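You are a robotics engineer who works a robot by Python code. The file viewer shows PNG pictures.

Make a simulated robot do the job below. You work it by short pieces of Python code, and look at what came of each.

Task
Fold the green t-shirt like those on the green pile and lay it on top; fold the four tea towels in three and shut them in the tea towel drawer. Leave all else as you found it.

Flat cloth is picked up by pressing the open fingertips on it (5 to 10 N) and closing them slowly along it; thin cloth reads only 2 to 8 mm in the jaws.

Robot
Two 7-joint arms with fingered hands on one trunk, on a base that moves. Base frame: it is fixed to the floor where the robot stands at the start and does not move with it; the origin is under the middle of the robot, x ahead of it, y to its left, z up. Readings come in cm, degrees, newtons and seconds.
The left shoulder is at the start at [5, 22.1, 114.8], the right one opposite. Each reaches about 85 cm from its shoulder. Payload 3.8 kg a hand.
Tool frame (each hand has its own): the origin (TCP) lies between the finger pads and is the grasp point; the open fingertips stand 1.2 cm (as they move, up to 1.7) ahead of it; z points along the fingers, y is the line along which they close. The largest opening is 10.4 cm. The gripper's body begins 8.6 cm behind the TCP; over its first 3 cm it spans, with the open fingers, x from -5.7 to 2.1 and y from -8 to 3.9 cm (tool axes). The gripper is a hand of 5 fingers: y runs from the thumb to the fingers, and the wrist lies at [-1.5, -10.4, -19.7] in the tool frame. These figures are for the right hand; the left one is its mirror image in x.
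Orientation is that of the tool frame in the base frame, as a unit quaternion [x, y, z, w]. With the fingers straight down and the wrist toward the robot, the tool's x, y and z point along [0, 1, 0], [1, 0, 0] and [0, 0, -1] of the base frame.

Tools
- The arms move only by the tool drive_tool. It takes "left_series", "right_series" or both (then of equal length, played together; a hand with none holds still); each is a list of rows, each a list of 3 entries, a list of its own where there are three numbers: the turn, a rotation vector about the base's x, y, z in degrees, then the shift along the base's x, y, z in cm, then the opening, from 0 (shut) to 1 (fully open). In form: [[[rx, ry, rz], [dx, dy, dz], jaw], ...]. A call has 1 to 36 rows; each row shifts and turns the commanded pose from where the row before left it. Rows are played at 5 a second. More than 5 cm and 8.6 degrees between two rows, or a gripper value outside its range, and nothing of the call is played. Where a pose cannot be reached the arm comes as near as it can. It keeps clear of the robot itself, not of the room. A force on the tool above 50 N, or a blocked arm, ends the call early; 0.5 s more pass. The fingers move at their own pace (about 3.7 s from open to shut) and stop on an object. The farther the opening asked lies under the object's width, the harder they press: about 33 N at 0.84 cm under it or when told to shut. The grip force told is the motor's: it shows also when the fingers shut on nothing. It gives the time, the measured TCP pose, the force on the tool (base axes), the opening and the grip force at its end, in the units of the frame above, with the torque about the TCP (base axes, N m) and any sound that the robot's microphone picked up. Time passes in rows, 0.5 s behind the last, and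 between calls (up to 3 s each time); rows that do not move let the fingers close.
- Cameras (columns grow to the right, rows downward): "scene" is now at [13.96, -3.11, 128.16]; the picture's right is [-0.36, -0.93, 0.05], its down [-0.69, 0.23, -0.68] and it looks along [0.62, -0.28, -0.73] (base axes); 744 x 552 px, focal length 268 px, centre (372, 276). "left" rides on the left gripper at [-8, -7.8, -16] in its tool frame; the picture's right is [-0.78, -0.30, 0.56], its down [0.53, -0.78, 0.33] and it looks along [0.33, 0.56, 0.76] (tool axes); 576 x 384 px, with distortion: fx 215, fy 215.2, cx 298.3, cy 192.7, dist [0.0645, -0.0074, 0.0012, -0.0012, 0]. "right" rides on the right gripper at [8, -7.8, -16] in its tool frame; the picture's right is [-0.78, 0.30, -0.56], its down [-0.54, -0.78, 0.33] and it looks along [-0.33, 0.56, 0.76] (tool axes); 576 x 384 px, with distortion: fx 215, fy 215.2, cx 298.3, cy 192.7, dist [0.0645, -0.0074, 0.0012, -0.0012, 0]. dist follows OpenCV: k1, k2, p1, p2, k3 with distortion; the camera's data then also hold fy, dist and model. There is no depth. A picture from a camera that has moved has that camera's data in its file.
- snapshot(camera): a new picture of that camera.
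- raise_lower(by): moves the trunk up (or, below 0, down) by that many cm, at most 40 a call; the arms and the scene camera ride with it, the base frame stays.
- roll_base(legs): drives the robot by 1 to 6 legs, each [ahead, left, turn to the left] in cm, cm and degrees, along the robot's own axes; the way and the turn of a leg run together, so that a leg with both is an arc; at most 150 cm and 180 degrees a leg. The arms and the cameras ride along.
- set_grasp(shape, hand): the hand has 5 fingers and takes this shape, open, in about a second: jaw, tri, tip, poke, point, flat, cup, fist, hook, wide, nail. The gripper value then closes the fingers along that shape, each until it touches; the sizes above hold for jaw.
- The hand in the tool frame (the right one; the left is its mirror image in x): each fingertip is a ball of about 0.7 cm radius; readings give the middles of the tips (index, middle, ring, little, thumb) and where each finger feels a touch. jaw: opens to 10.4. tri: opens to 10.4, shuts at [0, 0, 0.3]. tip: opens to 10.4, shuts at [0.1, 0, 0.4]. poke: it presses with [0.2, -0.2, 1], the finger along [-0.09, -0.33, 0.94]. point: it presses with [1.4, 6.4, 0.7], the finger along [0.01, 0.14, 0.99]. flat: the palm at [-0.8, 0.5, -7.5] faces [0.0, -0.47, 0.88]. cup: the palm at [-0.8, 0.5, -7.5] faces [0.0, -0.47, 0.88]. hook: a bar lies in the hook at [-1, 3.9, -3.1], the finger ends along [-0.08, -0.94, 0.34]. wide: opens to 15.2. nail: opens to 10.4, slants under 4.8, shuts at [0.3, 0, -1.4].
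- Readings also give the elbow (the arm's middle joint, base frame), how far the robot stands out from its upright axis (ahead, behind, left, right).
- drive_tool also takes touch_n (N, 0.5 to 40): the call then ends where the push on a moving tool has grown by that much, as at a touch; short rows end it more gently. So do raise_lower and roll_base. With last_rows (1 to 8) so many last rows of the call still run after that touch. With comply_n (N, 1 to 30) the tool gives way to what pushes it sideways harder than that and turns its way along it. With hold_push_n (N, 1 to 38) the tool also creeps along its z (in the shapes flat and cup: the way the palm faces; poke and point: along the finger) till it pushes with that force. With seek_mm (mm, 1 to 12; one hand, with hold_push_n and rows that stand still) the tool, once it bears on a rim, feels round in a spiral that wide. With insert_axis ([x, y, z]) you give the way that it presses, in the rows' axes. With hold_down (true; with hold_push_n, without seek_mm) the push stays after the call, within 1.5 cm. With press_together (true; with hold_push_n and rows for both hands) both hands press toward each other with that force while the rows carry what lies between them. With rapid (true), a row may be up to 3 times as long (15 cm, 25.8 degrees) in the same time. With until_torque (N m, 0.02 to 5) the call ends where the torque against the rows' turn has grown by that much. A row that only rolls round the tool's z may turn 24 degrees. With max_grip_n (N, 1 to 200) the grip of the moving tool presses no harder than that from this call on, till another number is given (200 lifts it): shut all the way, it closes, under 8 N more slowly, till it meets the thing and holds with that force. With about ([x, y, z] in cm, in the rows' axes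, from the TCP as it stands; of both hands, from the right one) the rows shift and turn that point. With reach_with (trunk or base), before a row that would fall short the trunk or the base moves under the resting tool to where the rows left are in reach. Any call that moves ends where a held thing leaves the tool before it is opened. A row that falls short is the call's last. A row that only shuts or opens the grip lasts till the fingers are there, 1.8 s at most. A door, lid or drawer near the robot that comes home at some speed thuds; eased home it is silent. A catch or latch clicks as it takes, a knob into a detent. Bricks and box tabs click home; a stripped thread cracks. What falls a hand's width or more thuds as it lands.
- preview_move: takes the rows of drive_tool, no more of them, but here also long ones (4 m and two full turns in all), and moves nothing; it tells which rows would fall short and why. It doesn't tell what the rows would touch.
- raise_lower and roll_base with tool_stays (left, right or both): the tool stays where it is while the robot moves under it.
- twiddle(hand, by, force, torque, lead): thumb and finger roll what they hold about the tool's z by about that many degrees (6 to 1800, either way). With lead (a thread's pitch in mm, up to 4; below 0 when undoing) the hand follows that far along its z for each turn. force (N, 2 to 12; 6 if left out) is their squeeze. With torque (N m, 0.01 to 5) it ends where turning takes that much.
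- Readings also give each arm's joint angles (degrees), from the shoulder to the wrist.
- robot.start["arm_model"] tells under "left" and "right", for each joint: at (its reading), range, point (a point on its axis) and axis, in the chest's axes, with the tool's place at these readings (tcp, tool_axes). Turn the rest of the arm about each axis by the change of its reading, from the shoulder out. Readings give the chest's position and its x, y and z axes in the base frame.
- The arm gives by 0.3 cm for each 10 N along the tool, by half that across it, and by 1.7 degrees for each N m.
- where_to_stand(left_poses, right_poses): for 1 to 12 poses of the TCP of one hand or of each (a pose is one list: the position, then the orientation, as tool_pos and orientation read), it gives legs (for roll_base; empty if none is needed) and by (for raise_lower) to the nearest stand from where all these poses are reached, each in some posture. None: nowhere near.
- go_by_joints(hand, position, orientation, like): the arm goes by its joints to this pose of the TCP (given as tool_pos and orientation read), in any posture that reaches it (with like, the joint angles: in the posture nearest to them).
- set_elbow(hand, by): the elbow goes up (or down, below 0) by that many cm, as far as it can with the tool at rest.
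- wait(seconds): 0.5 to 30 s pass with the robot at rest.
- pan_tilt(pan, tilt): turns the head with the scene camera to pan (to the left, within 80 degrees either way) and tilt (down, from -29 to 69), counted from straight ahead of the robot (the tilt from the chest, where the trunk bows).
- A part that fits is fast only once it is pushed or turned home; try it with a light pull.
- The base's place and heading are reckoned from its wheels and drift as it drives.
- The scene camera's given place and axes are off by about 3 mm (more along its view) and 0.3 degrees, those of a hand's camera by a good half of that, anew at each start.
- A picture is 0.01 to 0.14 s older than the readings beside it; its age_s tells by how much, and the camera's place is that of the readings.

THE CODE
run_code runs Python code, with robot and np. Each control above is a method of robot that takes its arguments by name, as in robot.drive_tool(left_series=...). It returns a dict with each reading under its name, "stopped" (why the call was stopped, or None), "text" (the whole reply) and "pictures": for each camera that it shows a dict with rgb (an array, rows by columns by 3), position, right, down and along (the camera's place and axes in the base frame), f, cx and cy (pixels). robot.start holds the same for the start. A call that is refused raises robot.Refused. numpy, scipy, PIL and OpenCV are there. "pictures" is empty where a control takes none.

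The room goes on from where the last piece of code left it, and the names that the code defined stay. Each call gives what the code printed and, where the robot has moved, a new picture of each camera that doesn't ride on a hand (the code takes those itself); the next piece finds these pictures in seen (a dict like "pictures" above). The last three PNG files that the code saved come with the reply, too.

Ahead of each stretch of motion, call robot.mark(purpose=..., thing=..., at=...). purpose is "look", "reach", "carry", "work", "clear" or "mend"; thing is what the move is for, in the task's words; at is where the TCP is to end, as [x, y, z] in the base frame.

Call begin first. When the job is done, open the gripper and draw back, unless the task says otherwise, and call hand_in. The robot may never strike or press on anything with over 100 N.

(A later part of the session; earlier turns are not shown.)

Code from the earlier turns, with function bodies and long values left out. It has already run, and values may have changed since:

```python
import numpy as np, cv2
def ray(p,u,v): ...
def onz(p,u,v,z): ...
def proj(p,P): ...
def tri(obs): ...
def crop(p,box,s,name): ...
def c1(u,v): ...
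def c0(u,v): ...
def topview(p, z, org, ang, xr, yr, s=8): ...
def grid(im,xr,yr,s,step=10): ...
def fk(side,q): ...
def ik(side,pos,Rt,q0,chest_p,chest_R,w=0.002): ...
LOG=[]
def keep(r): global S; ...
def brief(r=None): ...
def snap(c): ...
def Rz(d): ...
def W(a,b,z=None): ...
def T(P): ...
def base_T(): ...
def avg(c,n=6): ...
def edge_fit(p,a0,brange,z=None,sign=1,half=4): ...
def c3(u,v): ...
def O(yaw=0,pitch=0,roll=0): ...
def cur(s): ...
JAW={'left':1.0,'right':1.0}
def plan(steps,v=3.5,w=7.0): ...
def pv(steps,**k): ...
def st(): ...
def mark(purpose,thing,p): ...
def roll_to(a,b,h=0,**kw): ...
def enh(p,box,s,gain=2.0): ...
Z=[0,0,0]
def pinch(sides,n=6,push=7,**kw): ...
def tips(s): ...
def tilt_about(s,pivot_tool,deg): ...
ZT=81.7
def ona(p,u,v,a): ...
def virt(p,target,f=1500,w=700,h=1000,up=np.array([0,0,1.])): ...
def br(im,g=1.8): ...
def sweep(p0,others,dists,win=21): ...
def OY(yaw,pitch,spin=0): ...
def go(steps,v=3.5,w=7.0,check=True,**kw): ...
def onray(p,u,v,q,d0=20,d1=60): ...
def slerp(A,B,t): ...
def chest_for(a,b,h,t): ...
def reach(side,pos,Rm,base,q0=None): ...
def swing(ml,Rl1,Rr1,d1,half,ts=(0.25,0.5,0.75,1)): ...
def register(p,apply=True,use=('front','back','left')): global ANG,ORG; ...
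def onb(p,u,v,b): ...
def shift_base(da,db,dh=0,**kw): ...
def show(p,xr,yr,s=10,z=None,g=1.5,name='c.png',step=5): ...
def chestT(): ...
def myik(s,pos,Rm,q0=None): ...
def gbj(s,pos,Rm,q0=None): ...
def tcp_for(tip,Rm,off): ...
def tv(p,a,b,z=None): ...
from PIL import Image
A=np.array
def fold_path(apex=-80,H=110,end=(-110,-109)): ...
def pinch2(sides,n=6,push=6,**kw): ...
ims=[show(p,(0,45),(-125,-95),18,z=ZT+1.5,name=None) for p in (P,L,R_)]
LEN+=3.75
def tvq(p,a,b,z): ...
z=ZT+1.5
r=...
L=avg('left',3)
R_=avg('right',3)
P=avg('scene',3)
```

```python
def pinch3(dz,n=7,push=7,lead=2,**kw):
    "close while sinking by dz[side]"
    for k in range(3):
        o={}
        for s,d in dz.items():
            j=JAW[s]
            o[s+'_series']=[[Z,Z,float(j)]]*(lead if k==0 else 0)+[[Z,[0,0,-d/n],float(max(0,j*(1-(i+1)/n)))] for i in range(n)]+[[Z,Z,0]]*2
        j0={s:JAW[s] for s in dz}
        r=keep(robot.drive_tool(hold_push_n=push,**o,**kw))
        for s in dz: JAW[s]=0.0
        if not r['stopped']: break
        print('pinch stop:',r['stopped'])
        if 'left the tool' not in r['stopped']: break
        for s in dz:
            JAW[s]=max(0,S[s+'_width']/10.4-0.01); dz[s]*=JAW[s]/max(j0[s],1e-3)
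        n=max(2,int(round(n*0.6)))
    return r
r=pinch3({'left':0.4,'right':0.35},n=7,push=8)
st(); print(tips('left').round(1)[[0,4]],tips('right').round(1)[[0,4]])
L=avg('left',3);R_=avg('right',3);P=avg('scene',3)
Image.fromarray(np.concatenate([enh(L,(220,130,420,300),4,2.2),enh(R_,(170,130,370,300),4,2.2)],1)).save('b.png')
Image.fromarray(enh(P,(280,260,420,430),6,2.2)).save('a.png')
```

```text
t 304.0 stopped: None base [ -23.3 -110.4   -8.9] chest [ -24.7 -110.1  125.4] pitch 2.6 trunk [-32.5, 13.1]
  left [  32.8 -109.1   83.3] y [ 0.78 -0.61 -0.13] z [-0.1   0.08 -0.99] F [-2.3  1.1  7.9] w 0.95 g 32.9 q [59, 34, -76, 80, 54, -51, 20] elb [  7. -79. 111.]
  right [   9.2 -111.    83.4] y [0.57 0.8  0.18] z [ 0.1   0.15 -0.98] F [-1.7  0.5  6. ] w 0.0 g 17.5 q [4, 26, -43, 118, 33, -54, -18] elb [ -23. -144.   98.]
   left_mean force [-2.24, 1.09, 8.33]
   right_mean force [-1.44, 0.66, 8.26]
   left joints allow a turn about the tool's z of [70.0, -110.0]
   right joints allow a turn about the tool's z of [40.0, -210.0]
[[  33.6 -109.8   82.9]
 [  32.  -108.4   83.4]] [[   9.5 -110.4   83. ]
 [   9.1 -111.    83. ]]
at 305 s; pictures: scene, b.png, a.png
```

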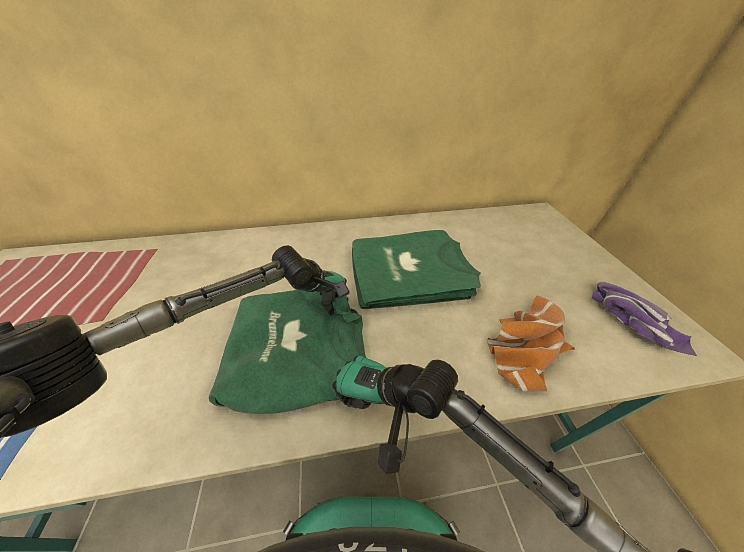

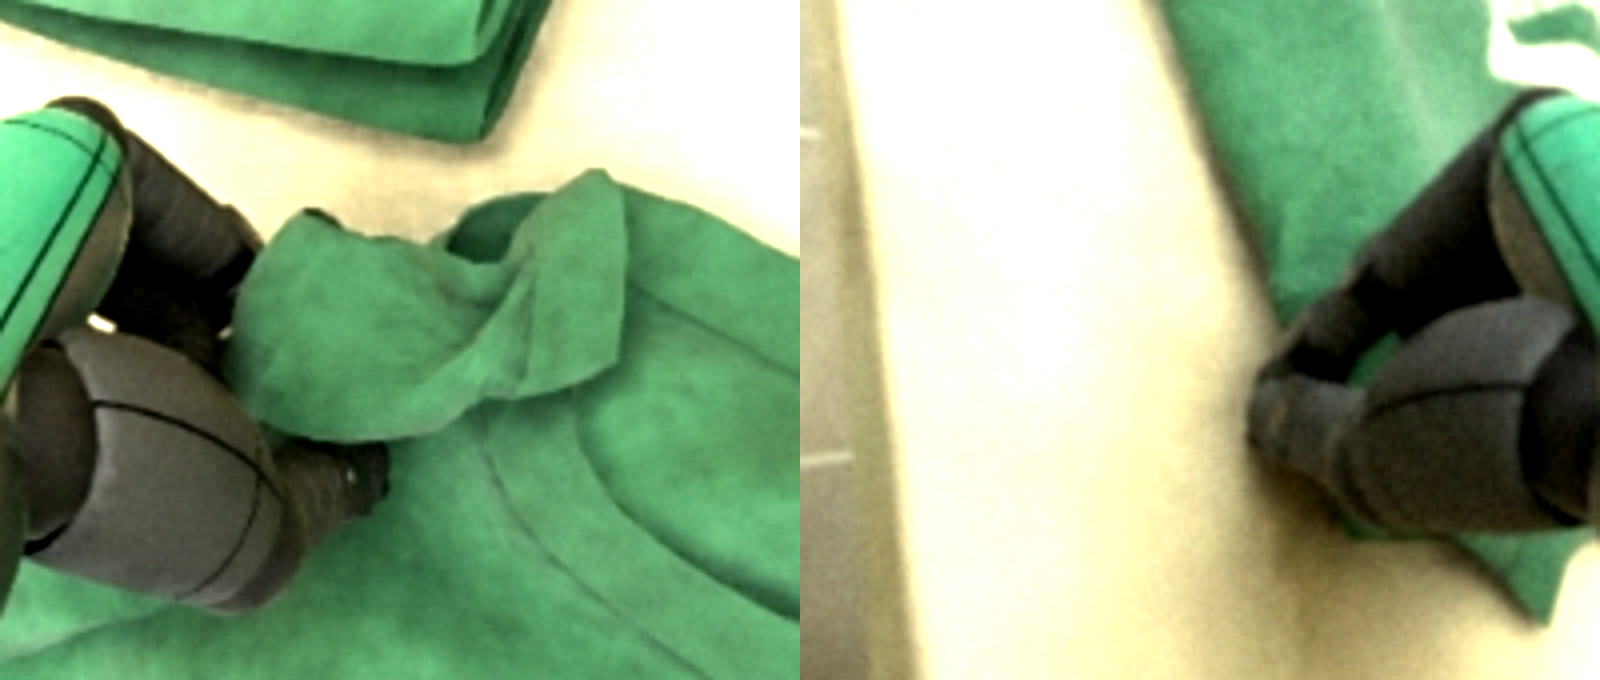

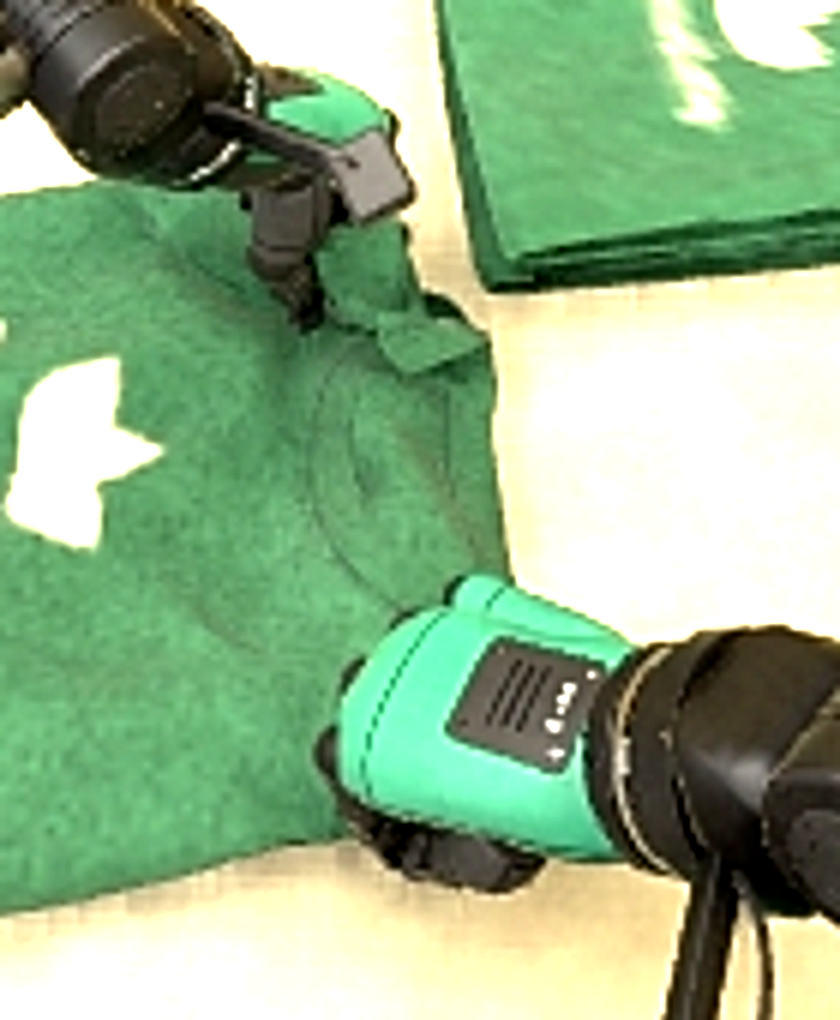

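```python
mark('mend','green t-shirt',(12,-113,88))
r=go([dict(r=(A([9.0,-111.5,87.5]),None,0.0),v=2),dict(r=(A([11.5,-113.3,89]),OY(60,10),0.5),n=5)]); st()
L=avg('left',3);R_=avg('right',3);P=avg('scene',3)
Image.fromarray(enh(R_,(100,60,400,300),4,2.4)).save('b.png')
ims=[show(p,(0,45),(-127,-92),18,z=ZT+1.0,name=None) for p in (P,R_)]
Image.fromarray(np.concatenate(ims,1)).save('c.png')
```

```text
t 307.3 stopped: None base [ -23.3 -110.4   -8.9] chest [ -24.7 -110.1  125.4] pitch 2.6 trunk [-32.5, 13.1]
  left [  32.9 -109.1   83.3] y [ 0.78 -0.61 -0.13] z [-0.1   0.08 -0.99] F [-2.9  1.1 10.1] w 0.95 g 33.3 q [59, 34, -76, 79, 54, -51, 20] elb [  7. -79. 111.]
  right [  11.6 -113.4   88.6] y [0.5  0.85 0.17] z [ 0.09  0.15 -0.98] F [-0.7  0.8  0.2] w 5.25 g 0.0 q [12, 28, -40, 120, 45, -62, -21] elb [ -19. -146.   99.]
   right joints allow a turn about the tool's z of [70.0, -190.0]
at 307 s; pictures: scene, b.png, c.png
```

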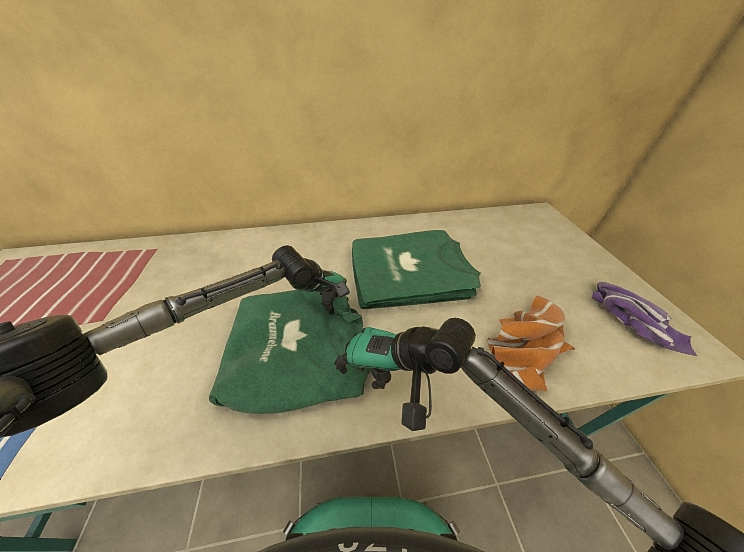

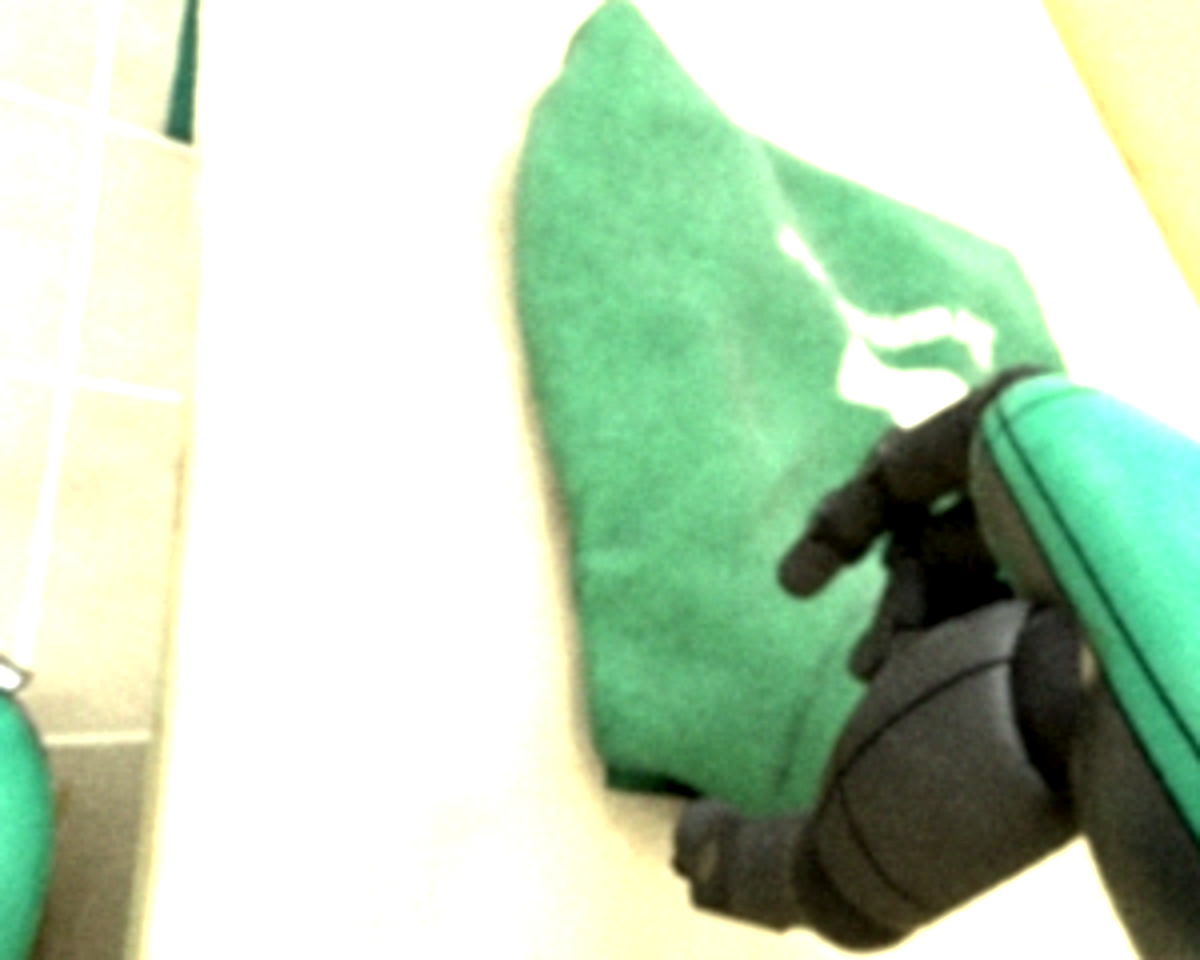

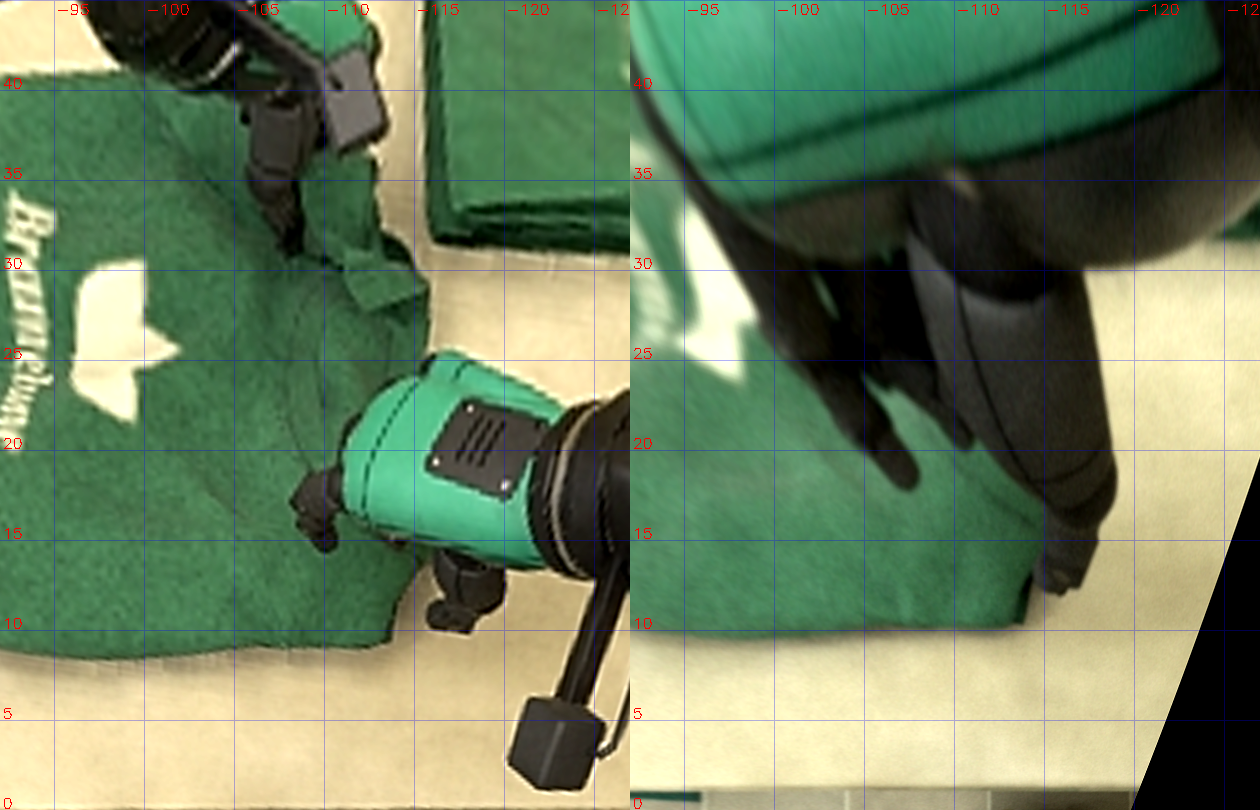

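```python
mark('reach','green t-shirt',(11.8,-112.2,83.5))
r=go([dict(r=(A([11.9,-112.2,85]),OY(72,9),0.5),v=2),dict(r=(A([11.9,-112.2,83.9]),None,None),v=0.6)])
print(S['right_contact_force'],tips('right').round(1)[[0,4]])
R0=avg('right',3)
r=pinch3({'right':0.3},n=7,push=7,lead=1,max_grip_n=28)
st(); print(tips('right').round(1)[[0,4]])
L=avg('left',3);R_=avg('right',3);P=avg('scene',3)
Image.fromarray(np.concatenate([enh(R0,(170,130,370,300),4,2.2),enh(R_,(170,130,370,300),4,2.2)],1)).save('b.png')
Image.fromarray(enh(P,(280,260,420,430),6,2.2)).save('a.png')
```

```text
[-0.2, 0.7, 0.6] [[  13.1 -109.    83.9]
 [  10.9 -115.4   83.1]]
t 314.1 stopped: None base [ -23.3 -110.4   -8.9] chest [ -24.7 -110.1  125.4] pitch 2.6 trunk [-32.5, 13.1]
  left [  32.9 -109.1   83.3] y [ 0.78 -0.61 -0.13] z [-0.1   0.08 -0.99] F [-2.2  0.9  9.4] w 0.95 g 33.2 q [59, 34, -76, 79, 54, -51, 20] elb [  7. -79. 111.]
  right [  12.  -112.    83.5] y [0.3  0.94 0.16] z [ 0.05  0.15 -0.99] F [-0.8 -0.7  8.3] w 0.99 g 27.9 q [17, 26, -45, 107, 56, -60, -39] elb [ -17. -145.  100.]
   left_mean force [-2.08, 1.17, 9.46]
   right_mean force [-1.1, -0.76, 8.41]
   right joints allow a turn about the tool's z of [70.0, -170.0]
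[[  12.1 -111.1   83.5]
 [  11.8 -112.6   83.3]]
at 314 s; pictures: scene, b.png, a.png
```

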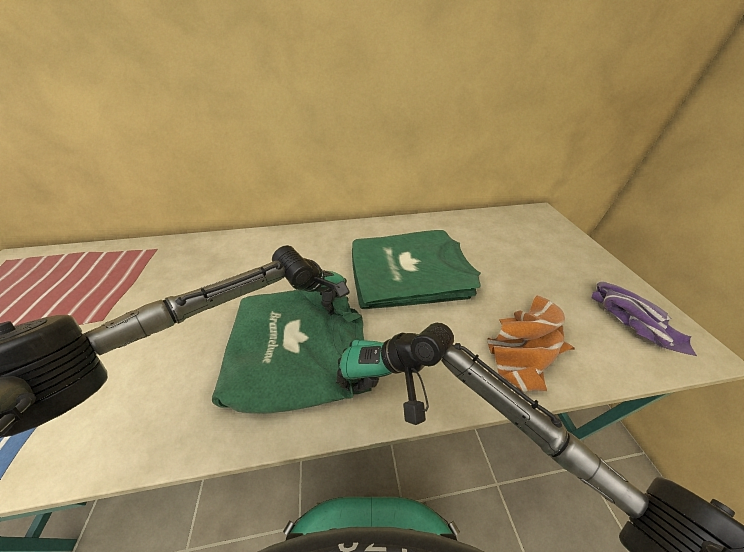

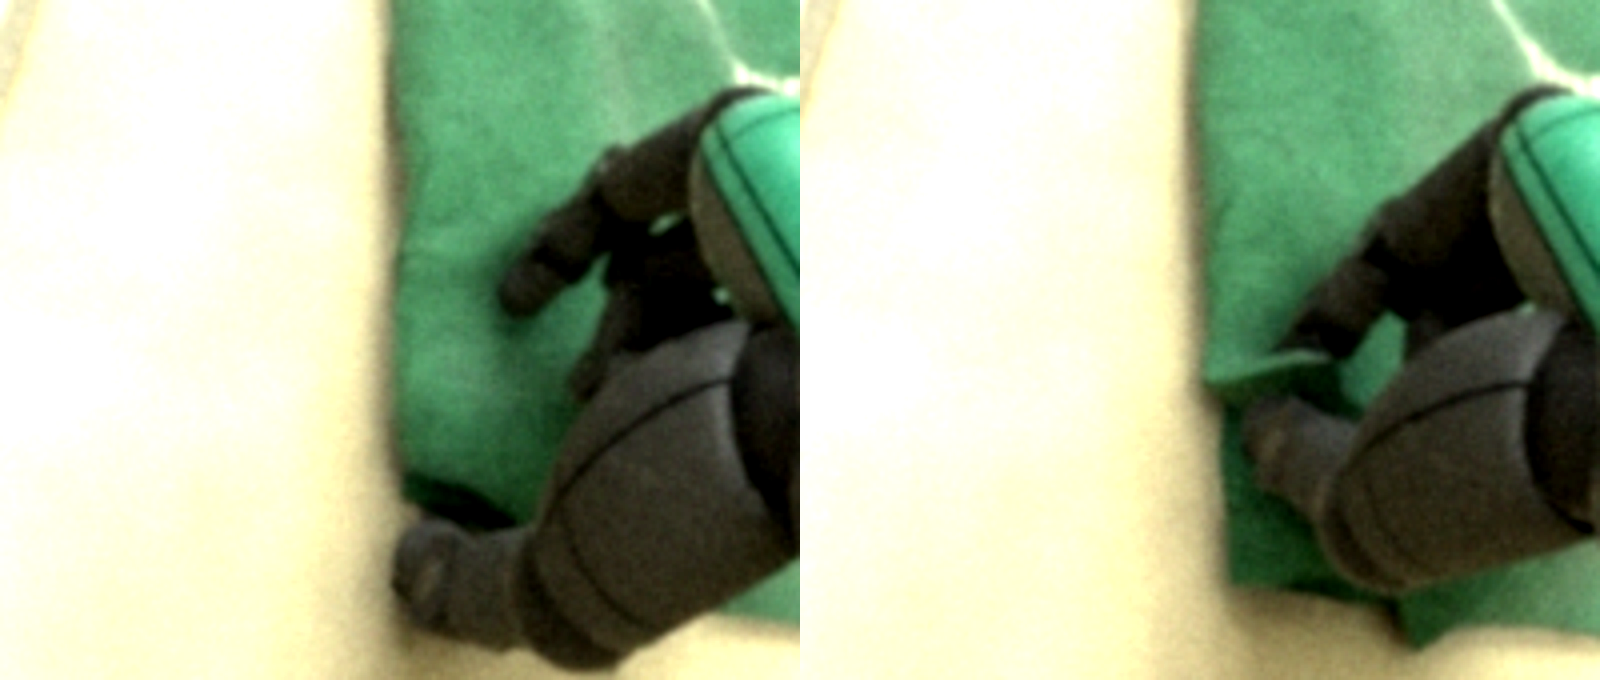

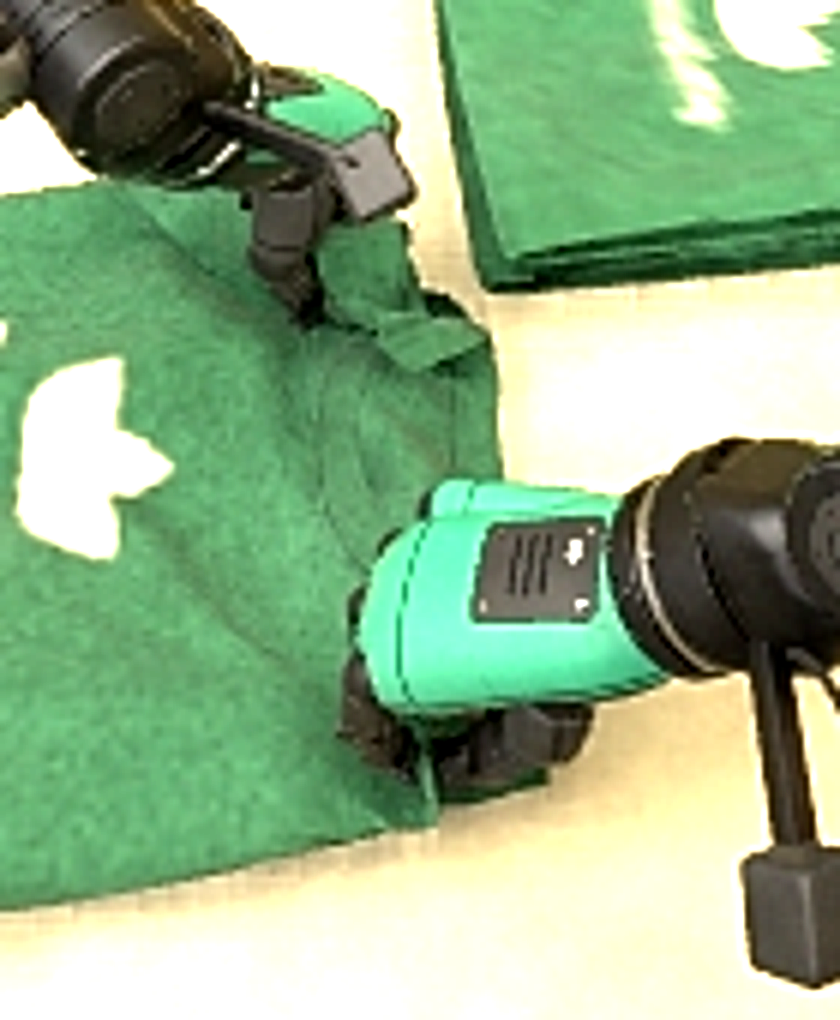

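```python
mark('mend','green t-shirt',(12,-114.5,87.5))
r=go([dict(r=(A([12,-112.6,85.0]),None,0.0),n=2),dict(r=(A([12,-113.4,85.4]),OY(74,12),0.25),n=3),dict(r=(A([12,-114.5,88]),OY(78,12),0.5),n=4)]); st()
R_=avg('right',3);P=avg('scene',3)
Image.fromarray(np.concatenate([enh(R_,(170,130,370,330),4,2.2),enh(P,(310,340,390,420),10,2.2)],1)).save('b.png')
ims=[show(p,(0,45),(-127,-92),18,z=ZT+0.6,name=None) for p in (P,R_)]
Image.fromarray(np.concatenate(ims,1)).save('c.png')
for l in LOG[-40:]:
    if l['right_shape']=='tip': print(l['right_width'],l['right_fingertips'][0],l['right_fingertips'][4],'|',l['left_width'],l['left_fingertips'][0],l['left_fingertips'][4]) if l is LOG[-1] or np.random.rand()<0.3 else None
```

```text
t 316.3 stopped: None base [ -23.3 -110.4   -8.9] chest [ -24.7 -110.1  125.4] pitch 2.6 trunk [-32.5, 13.1]
  left [  32.9 -109.1   83.3] y [ 0.78 -0.61 -0.13] z [-0.1   0.08 -0.99] F [-2.5  1.1  9.6] w 0.95 g 32.6 q [59, 34, -76, 79, 54, -51, 20] elb [  7. -79. 111.]
  right [  11.9 -114.6   87.7] y [0.21 0.96 0.2 ] z [ 0.04  0.19 -0.98] F [ 0.3  1.  -0.2] w 5.08 g 0.0 q [20, 31, -41, 111, 67, -65, -45] elb [ -17. -147.  101.]
   right joints allow a turn about the tool's z of [90.0, -170.0]
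0.35 [0.34, -0.22, 0.0] [-1.02, 0.08, -0.17] | 0.08 [-0.67, 1.19, 0.42] [-0.14, 0.04, -0.01]
3.58 [0.01, 2.42, 0.43] [0.05, -2.55, 0.28] | 3.58 [-0.6, 2.46, 0.36] [0.0, -2.63, 0.29]
4.69 [-0.04, 3.13, 0.42] [0.11, -3.24, 0.21] | 5.07 [-0.01, 3.29, 0.36] [-0.04, -3.34, 0.33]
3.39 [0.1, 2.35, 0.46] [-0.02, -2.64, 0.33] | 3.84 [0.04, 2.43, 0.39] [0.03, -2.5, 0.24]
0.25 [0.26, 0.48, 0.39] [0.03, -0.88, 0.17] | 0.73 [-0.12, 0.9, 0.3] [0.03, -0.46, 0.05]
0.17 [0.26, 0.48, 0.39] [-0.09, -1.03, 0.17] | 0.73 [-0.12, 0.9, 0.3] [0.03, -0.46, 0.05]
3.07 [0.03, 2.25, 0.44] [-0.02, -2.27, 0.17] | 3.22 [0.02, 2.28, 0.36] [-0.01, -2.25, 0.32]
5.05 [-0.01, 3.34, 0.38] [0.02, -3.36, 0.24] | 5.1 [0.12, 3.36, 0.44] [0.02, -3.48, 0.27]
0.6 [0.38, 0.83, 0.31] [-0.27, -0.71, 0.17] | 1.04 [-0.06, 0.96, 0.27] [-0.02, -0.52, 0.08]
0.57 [0.3, 0.75, 0.25] [-0.27, -0.71, 0.17] | 0.99 [-0.06, 0.96, 0.27] [-0.02, -0.52, 0.08]
0.59 [0.18, 0.92, 0.27] [-0.25, -0.59, 0.26] | 0.98 [-0.06, 0.96, 0.27] [-0.2, -0.46, 0.07]
5.01 [-0.03, 3.33, 0.47] [-0.06, -3.38, 0.21] | 5.01 [0.02, 3.27, 0.33] [0.09, -3.33, 0.31]
0.0 [0.09, 0.56, 0.5] [0.1, -0.19, 0.37] | 0.95 [-0.08, 1.05, 0.32] [0.04, -1.1, 0.12]
5.25 [-0.11, 3.31, 0.49] [0.0, -3.57, 0.29] | 0.95 [-0.08, 1.05, 0.32] [0.04, -1.1, 0.12]
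5.25 [-0.11, 3.31, 0.49] [0.0, -3.57, 0.29] | 0.95 [-0.08, 1.05, 0.32] [0.04, -1.1, 0.12]
5.08 [-0.01, 3.31, 0.4] [-0.01, -3.4, 0.3] | 0.95 [-0.08, 1.05, 0.32] [0.04, -1.1, 0.12]
at 316 s; pictures: scene, b.png, c.png
```

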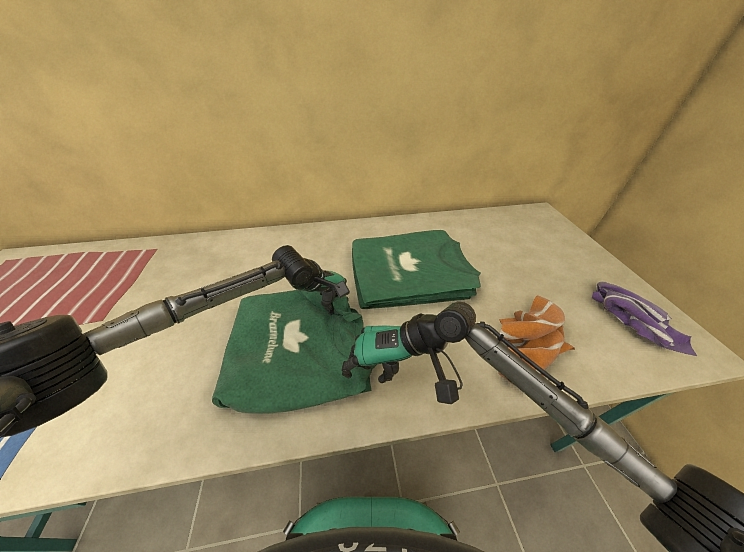

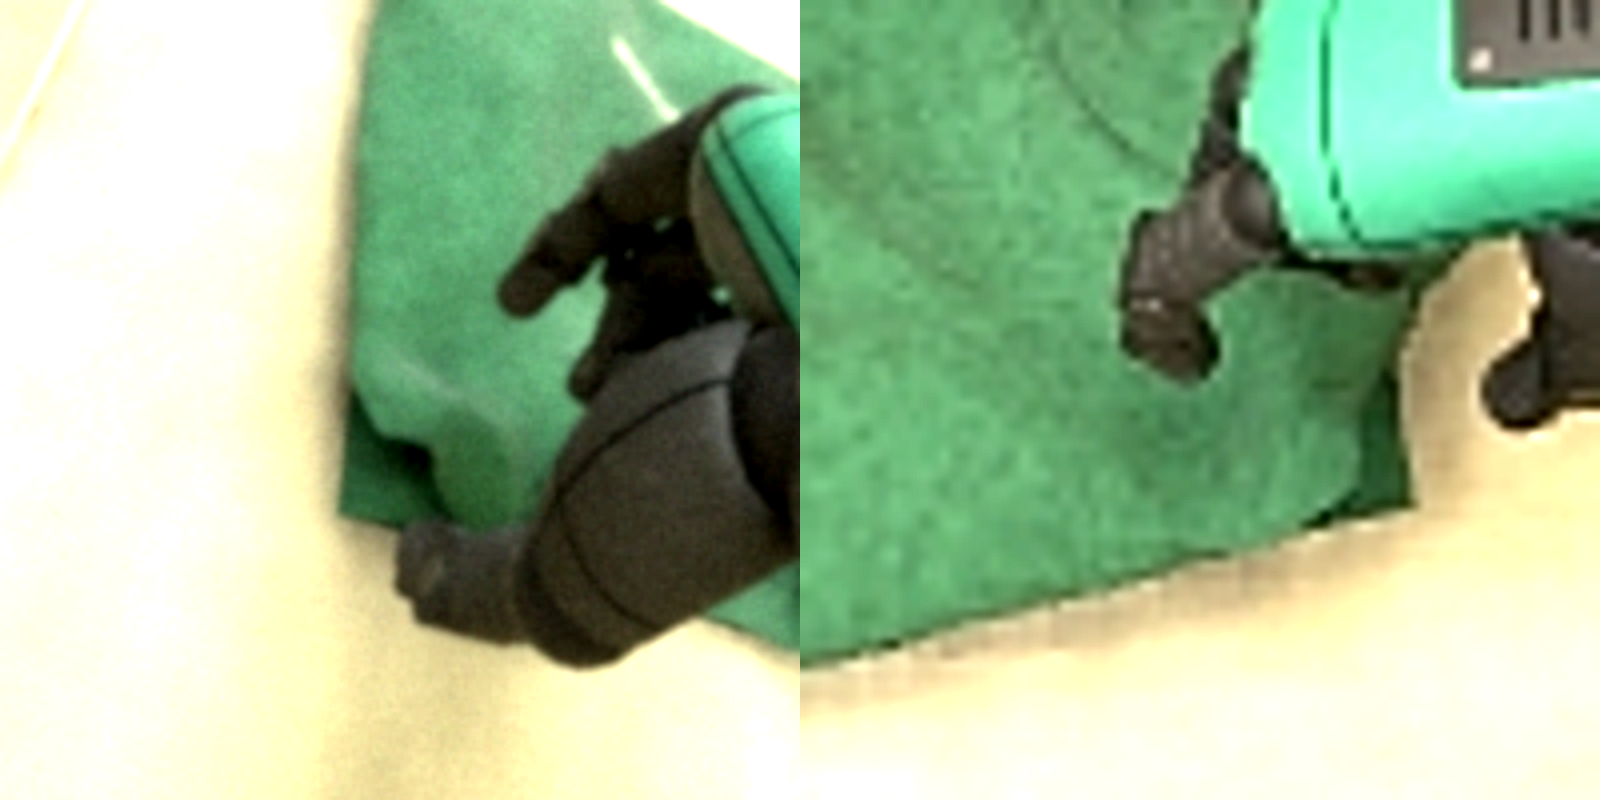

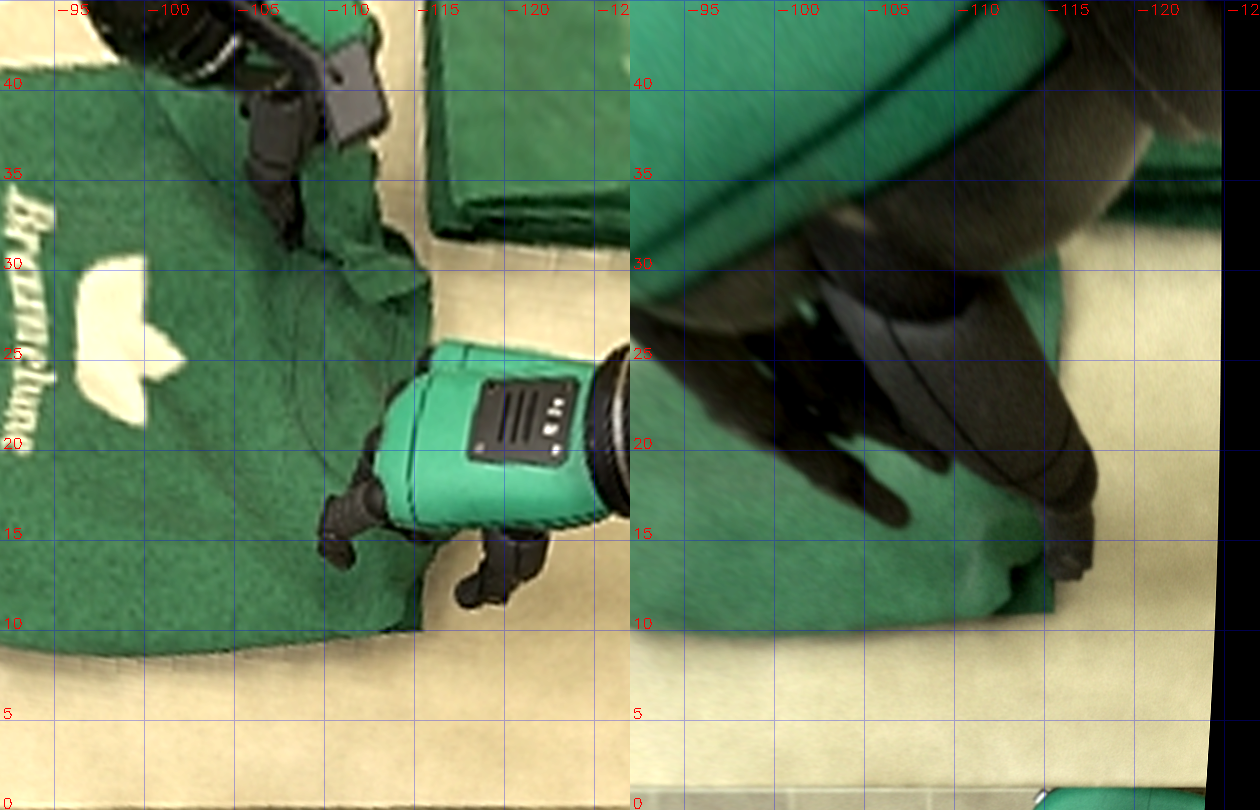

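```python
def tipoff(w):
    k=np.clip(w/3,0,1)
    return A([0,w/2+0.78,0.3+0.12*k]),A([0,-(w/2+0.8),0.13+0.15*k])
def pose_tips(anchor,which,yaw,w,dh):
    "anchor: position of tip `which` ('i'/'t'); dh: index height over thumb"
    oi,ot=tipoff(w); d=oi-ot
    p=np.degrees(np.arcsin(np.clip(dh/np.hypot(d[1],d[2]),-1,1))+np.arctan2(d[2],d[1]))
    Rm=OY(yaw,p)
    return A(anchor)-Rm@(oi if which=='i' else ot),Rm
def scoop_steps(ixy,zlow,yaw,w0,dh0,dh1,fixed='i',n=9,w1=0.9):
    "the tip `fixed` stays over ixy, the other one sweeps in at height zlow; dh: how much higher the fixed tip is"
    out=[]
    for k in range(n+1):
        t=k/n; w=w0+(w1-w0)*t; dh=dh0+(dh1-dh0)*t
        p,Rm=pose_tips([ixy[0],ixy[1],zlow+dh],fixed,yaw,w,dh if fixed=='i' else -dh)
        out.append((p,Rm,w/10.4))
    return out
ss=scoop_steps((12.7,-111.0),83.0,83,4.6,1.2,0.75)
p0,R0m,j0=ss[0]
mark('reach','green t-shirt',tuple(ss[-1][0]))
r=go([dict(r=(p0+[0,0,0.9],R0m,j0),v=1.8)])
r=go([dict(r=(p0-[0,0,0.6],None,None),v=0.25)],touch_n=3.5)
st(); print(tips('right').round(2)[[0,4]],S.get('right_touch'))
R_=avg('right',3);P=avg('scene',3)
Image.fromarray(np.concatenate([enh(R_,(170,130,370,330),4,2.2),enh(P,(310,340,390,420),10,2.2)],1)).save('b.png')
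```

```text
STOPPED stopped in row 5 (right hand): the force on the tool changed by as much as was asked; the commanded pose now lies on the row's line, as far along as the tool got
t 318.7 stopped: stopped in row 5 (right hand): the force on the tool changed by as much as was asked; the commanded pose now lies on the row's line, as far along as the tool got base [ -23.3 -110.4   -8.9] chest [ -24.6 -110.1  125.4] pitch 2.7 trunk [-32.5, 13.1]
  left [  32.9 -109.2   83.4] y [ 0.78 -0.61 -0.13] z [-0.1   0.08 -0.99] F [-1.   0.9  3.9] w 0.95 g 33.0 q [59, 34, -76, 80, 54, -51, 20] elb [  7. -79. 111.]
  right [  12.4 -114.1   84.1] y [0.12 0.97 0.22] z [ 0.02  0.21 -0.98] F [-0.5  0.6  1.5] w 4.63 g 0.1 q [21, 28, -43, 102, 72, -64, -56] elb [ -16. -146.  101.]
   right_touch [None, None, None, None, [0.41, -3.57, 1.24]]
   right joints allow a turn about the tool's z of [90.0, -160.0]
   stopped in row 5 (right hand) the force on the tool changed by as much as was asked; the commanded pose now lies on the row's line, as far along as the tool got
[[  12.74 -111.08   84.29]
 [  12.07 -117.03   83.12]] [None, None, None, None, [0.41, -3.57, 1.24]]
at 319 s; pictures: scene, b.png
```

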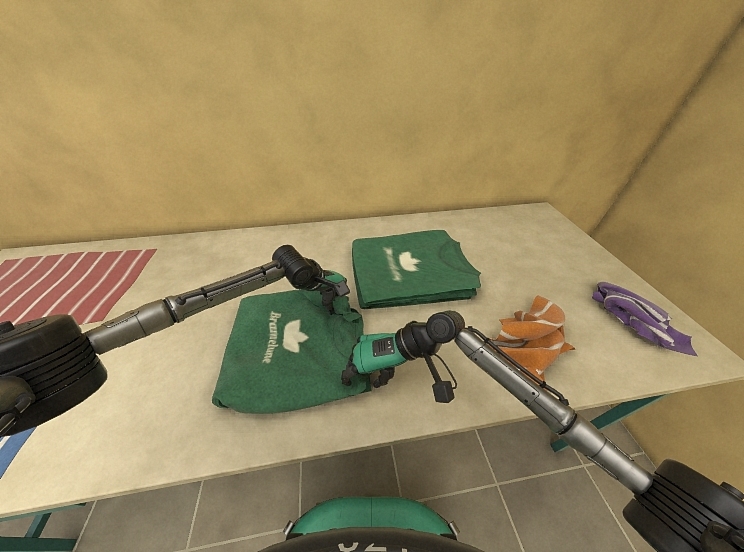

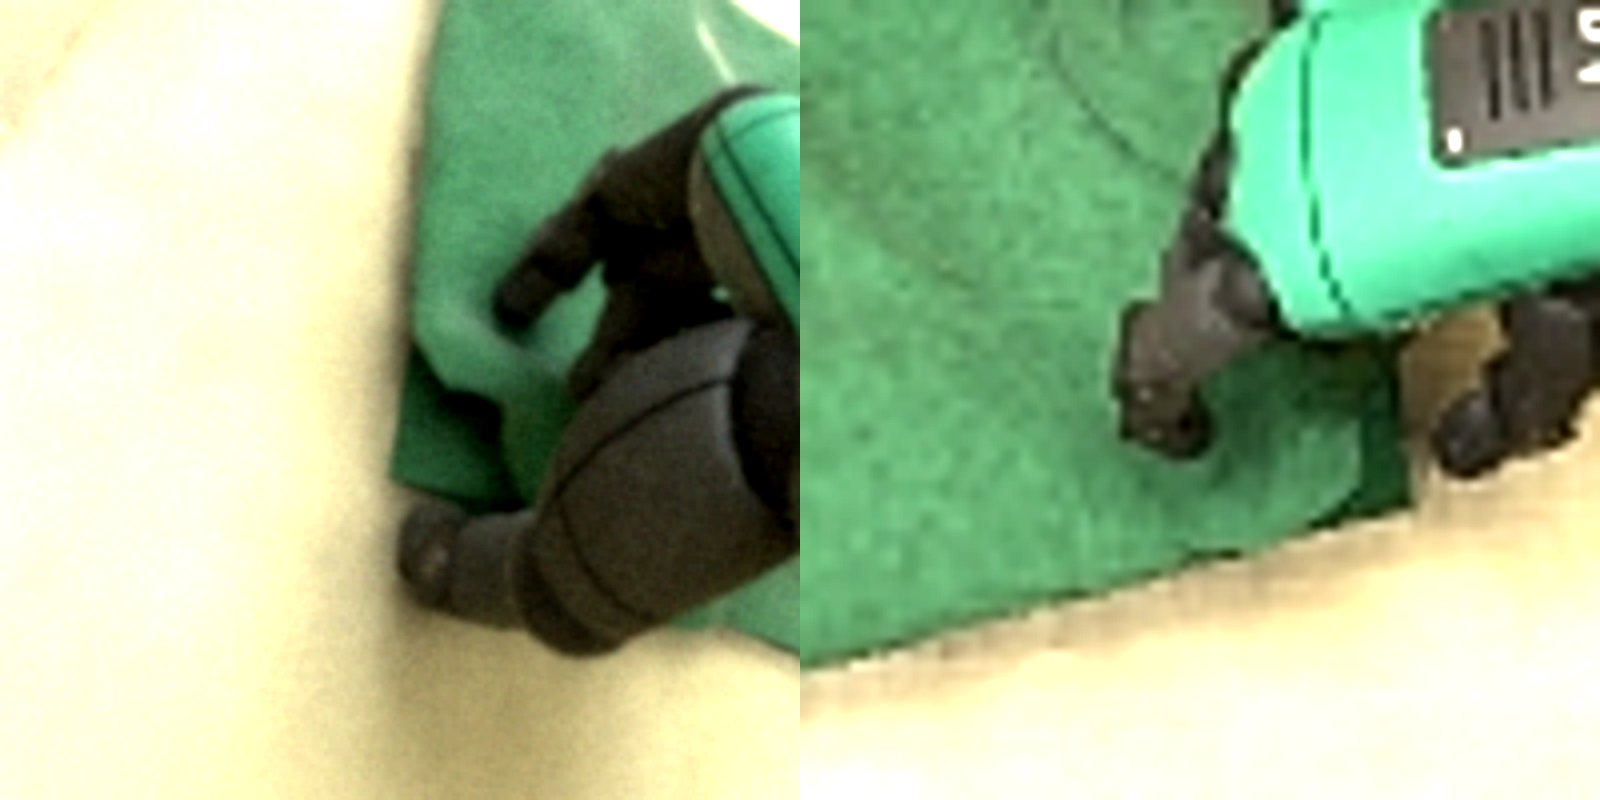

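```python
ss=scoop_steps((13.1,-111.1),82.92,83,4.6,1.2,0.75)
steps=[dict(r=x,n=1) for x in ss]+[dict(r=(None,None,0.0),n=1),dict(r=(None,None,0.0),n=2)]
r=go(steps,hold_push_n=8)
st(); print(tips('right').round(2)[[0,4]],S.get('right_touch'))
R_=avg('right',3);P=avg('scene',3)
Image.fromarray(np.concatenate([enh(R_,(170,130,370,330),4,2.2),enh(P,(310,340,390,420),10,2.2)],1)).save('b.png')
```

```text
t 321.9 stopped: None base [ -23.3 -110.4   -8.9] chest [ -24.6 -110.1  125.4] pitch 2.6 trunk [-32.5, 13.1]
  left [  32.9 -109.2   83.4] y [ 0.78 -0.61 -0.13] z [-0.1   0.08 -0.99] F [-0.6  0.9  4. ] w 0.95 g 33.3 q [59, 34, -76, 80, 54, -51, 20] elb [  7. -79. 111.]
  right [  12.9 -112.2   83.4] y [0.12 0.92 0.37] z [ 0.04  0.36 -0.93] F [ 0.1 -1.4  7.2] w 1.04 g 27.9 q [18, 25, -41, 97, 80, -60, -66] elb [ -17. -145.  100.]
   left_mean force [-0.68, 1.02, 4.16]
   right_mean force [-0.72, -1.59, 7.19]
   right joints allow a turn about the tool's z of [80.0, -150.0]
[[  12.91 -111.26   83.53]
 [  12.74 -112.65   83.24]] None
at 322 s; pictures: scene, b.png
```

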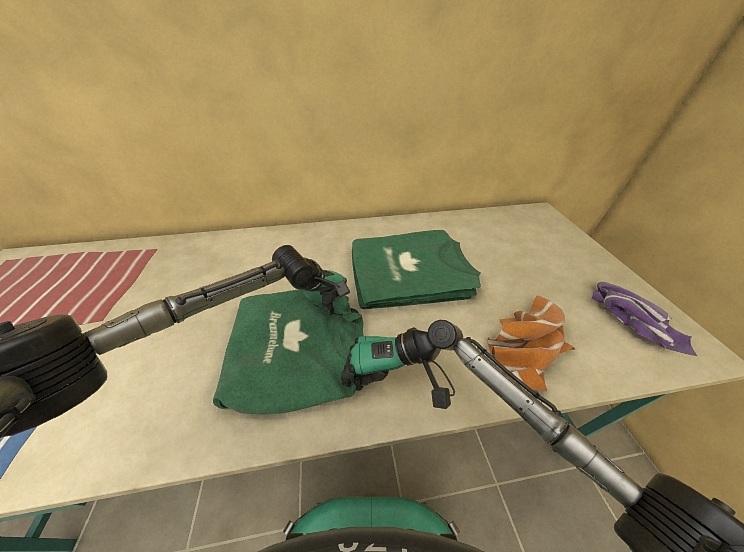

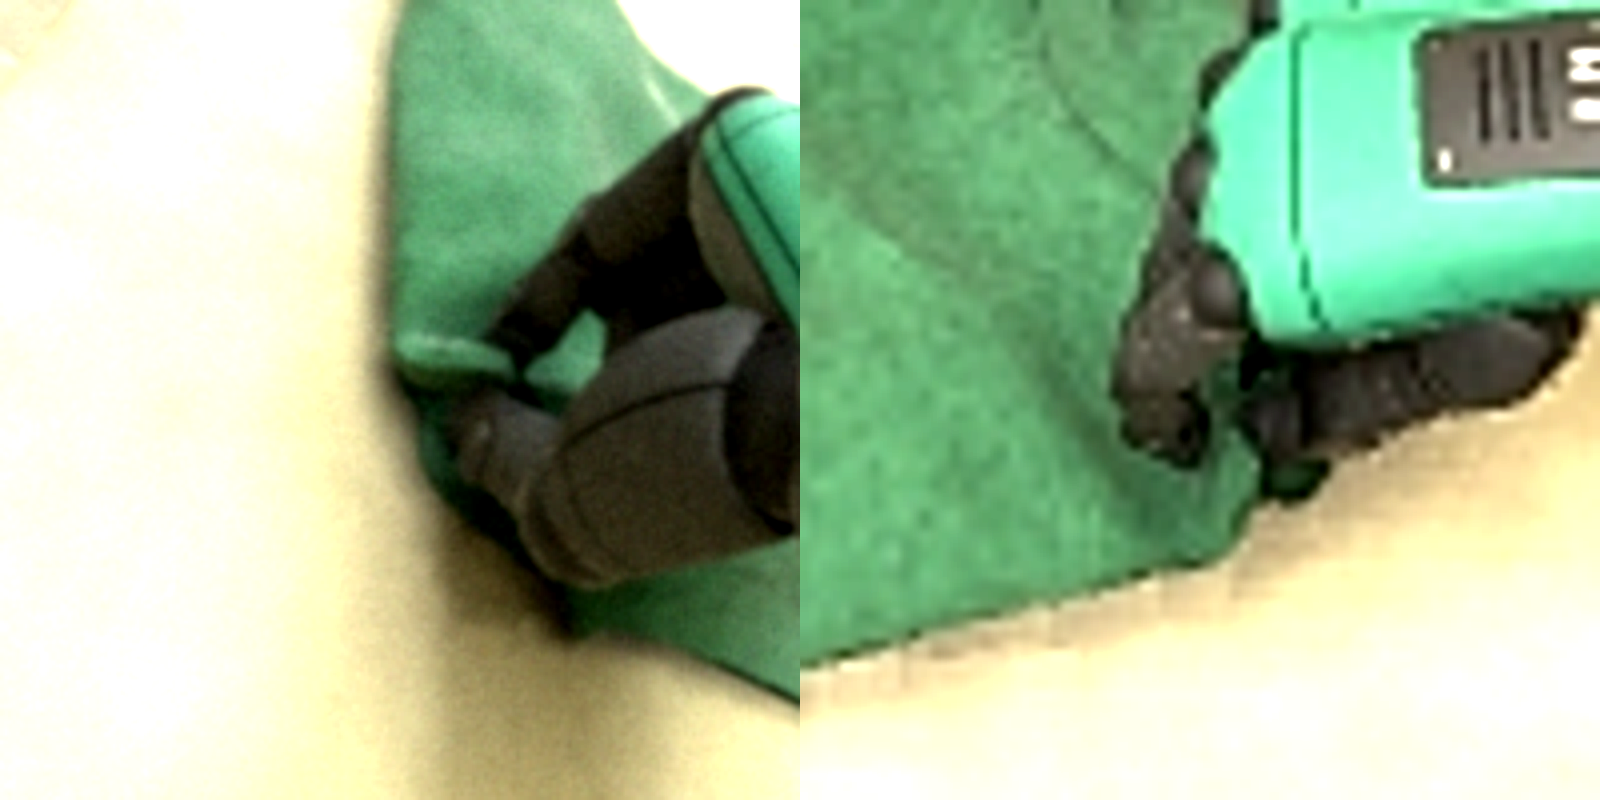

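```python
mark('carry','green t-shirt',(33.3,-108,88.5))
r=go([dict(l=(A([33.3,-108.4,88.3]),OY(-40,-3),None),r=(A([12.6,-111.4,88.3]),OY(83,22),None),v=1.5)])
st()
L=avg('left',3);R_=avg('right',3);P=avg('scene',3)
Image.fromarray(np.concatenate([enh(L,(200,130,480,384),2.85,2.2),enh(R_,(150,130,430,384),2.85,2.2)],1)).save('b.png')
Image.fromarray(enh(P,(280,260,420,430),6,2.2)).save('a.png')
```

```text
t 323.3 stopped: None base [ -23.3 -110.4   -8.9] chest [ -24.5 -110.1  125.4] pitch 2.7 trunk [-32.5, 13.1]
  left [  33.3 -108.3   88.1] y [ 0.76 -0.64 -0.06] z [-0.04  0.04 -1.  ] F [-0.1  0.3 -1. ] w 0.92 g 32.5 q [60, 39, -73, 88, 55, -52, 19] elb [  6. -76. 113.]
  right [  12.6 -111.5   87.9] y [0.12 0.92 0.37] z [ 0.05  0.37 -0.93] F [-0.1  0.8  0.1] w 1.02 g 27.6 q [19, 27, -40, 104, 78, -62, -58] elb [ -16. -145.  100.]
   left joints allow a turn about the tool's z of [80.0, -130.0]
   right joints allow a turn about the tool's z of [90.0, -160.0]
at 324 s; pictures: scene, b.png, a.png
```

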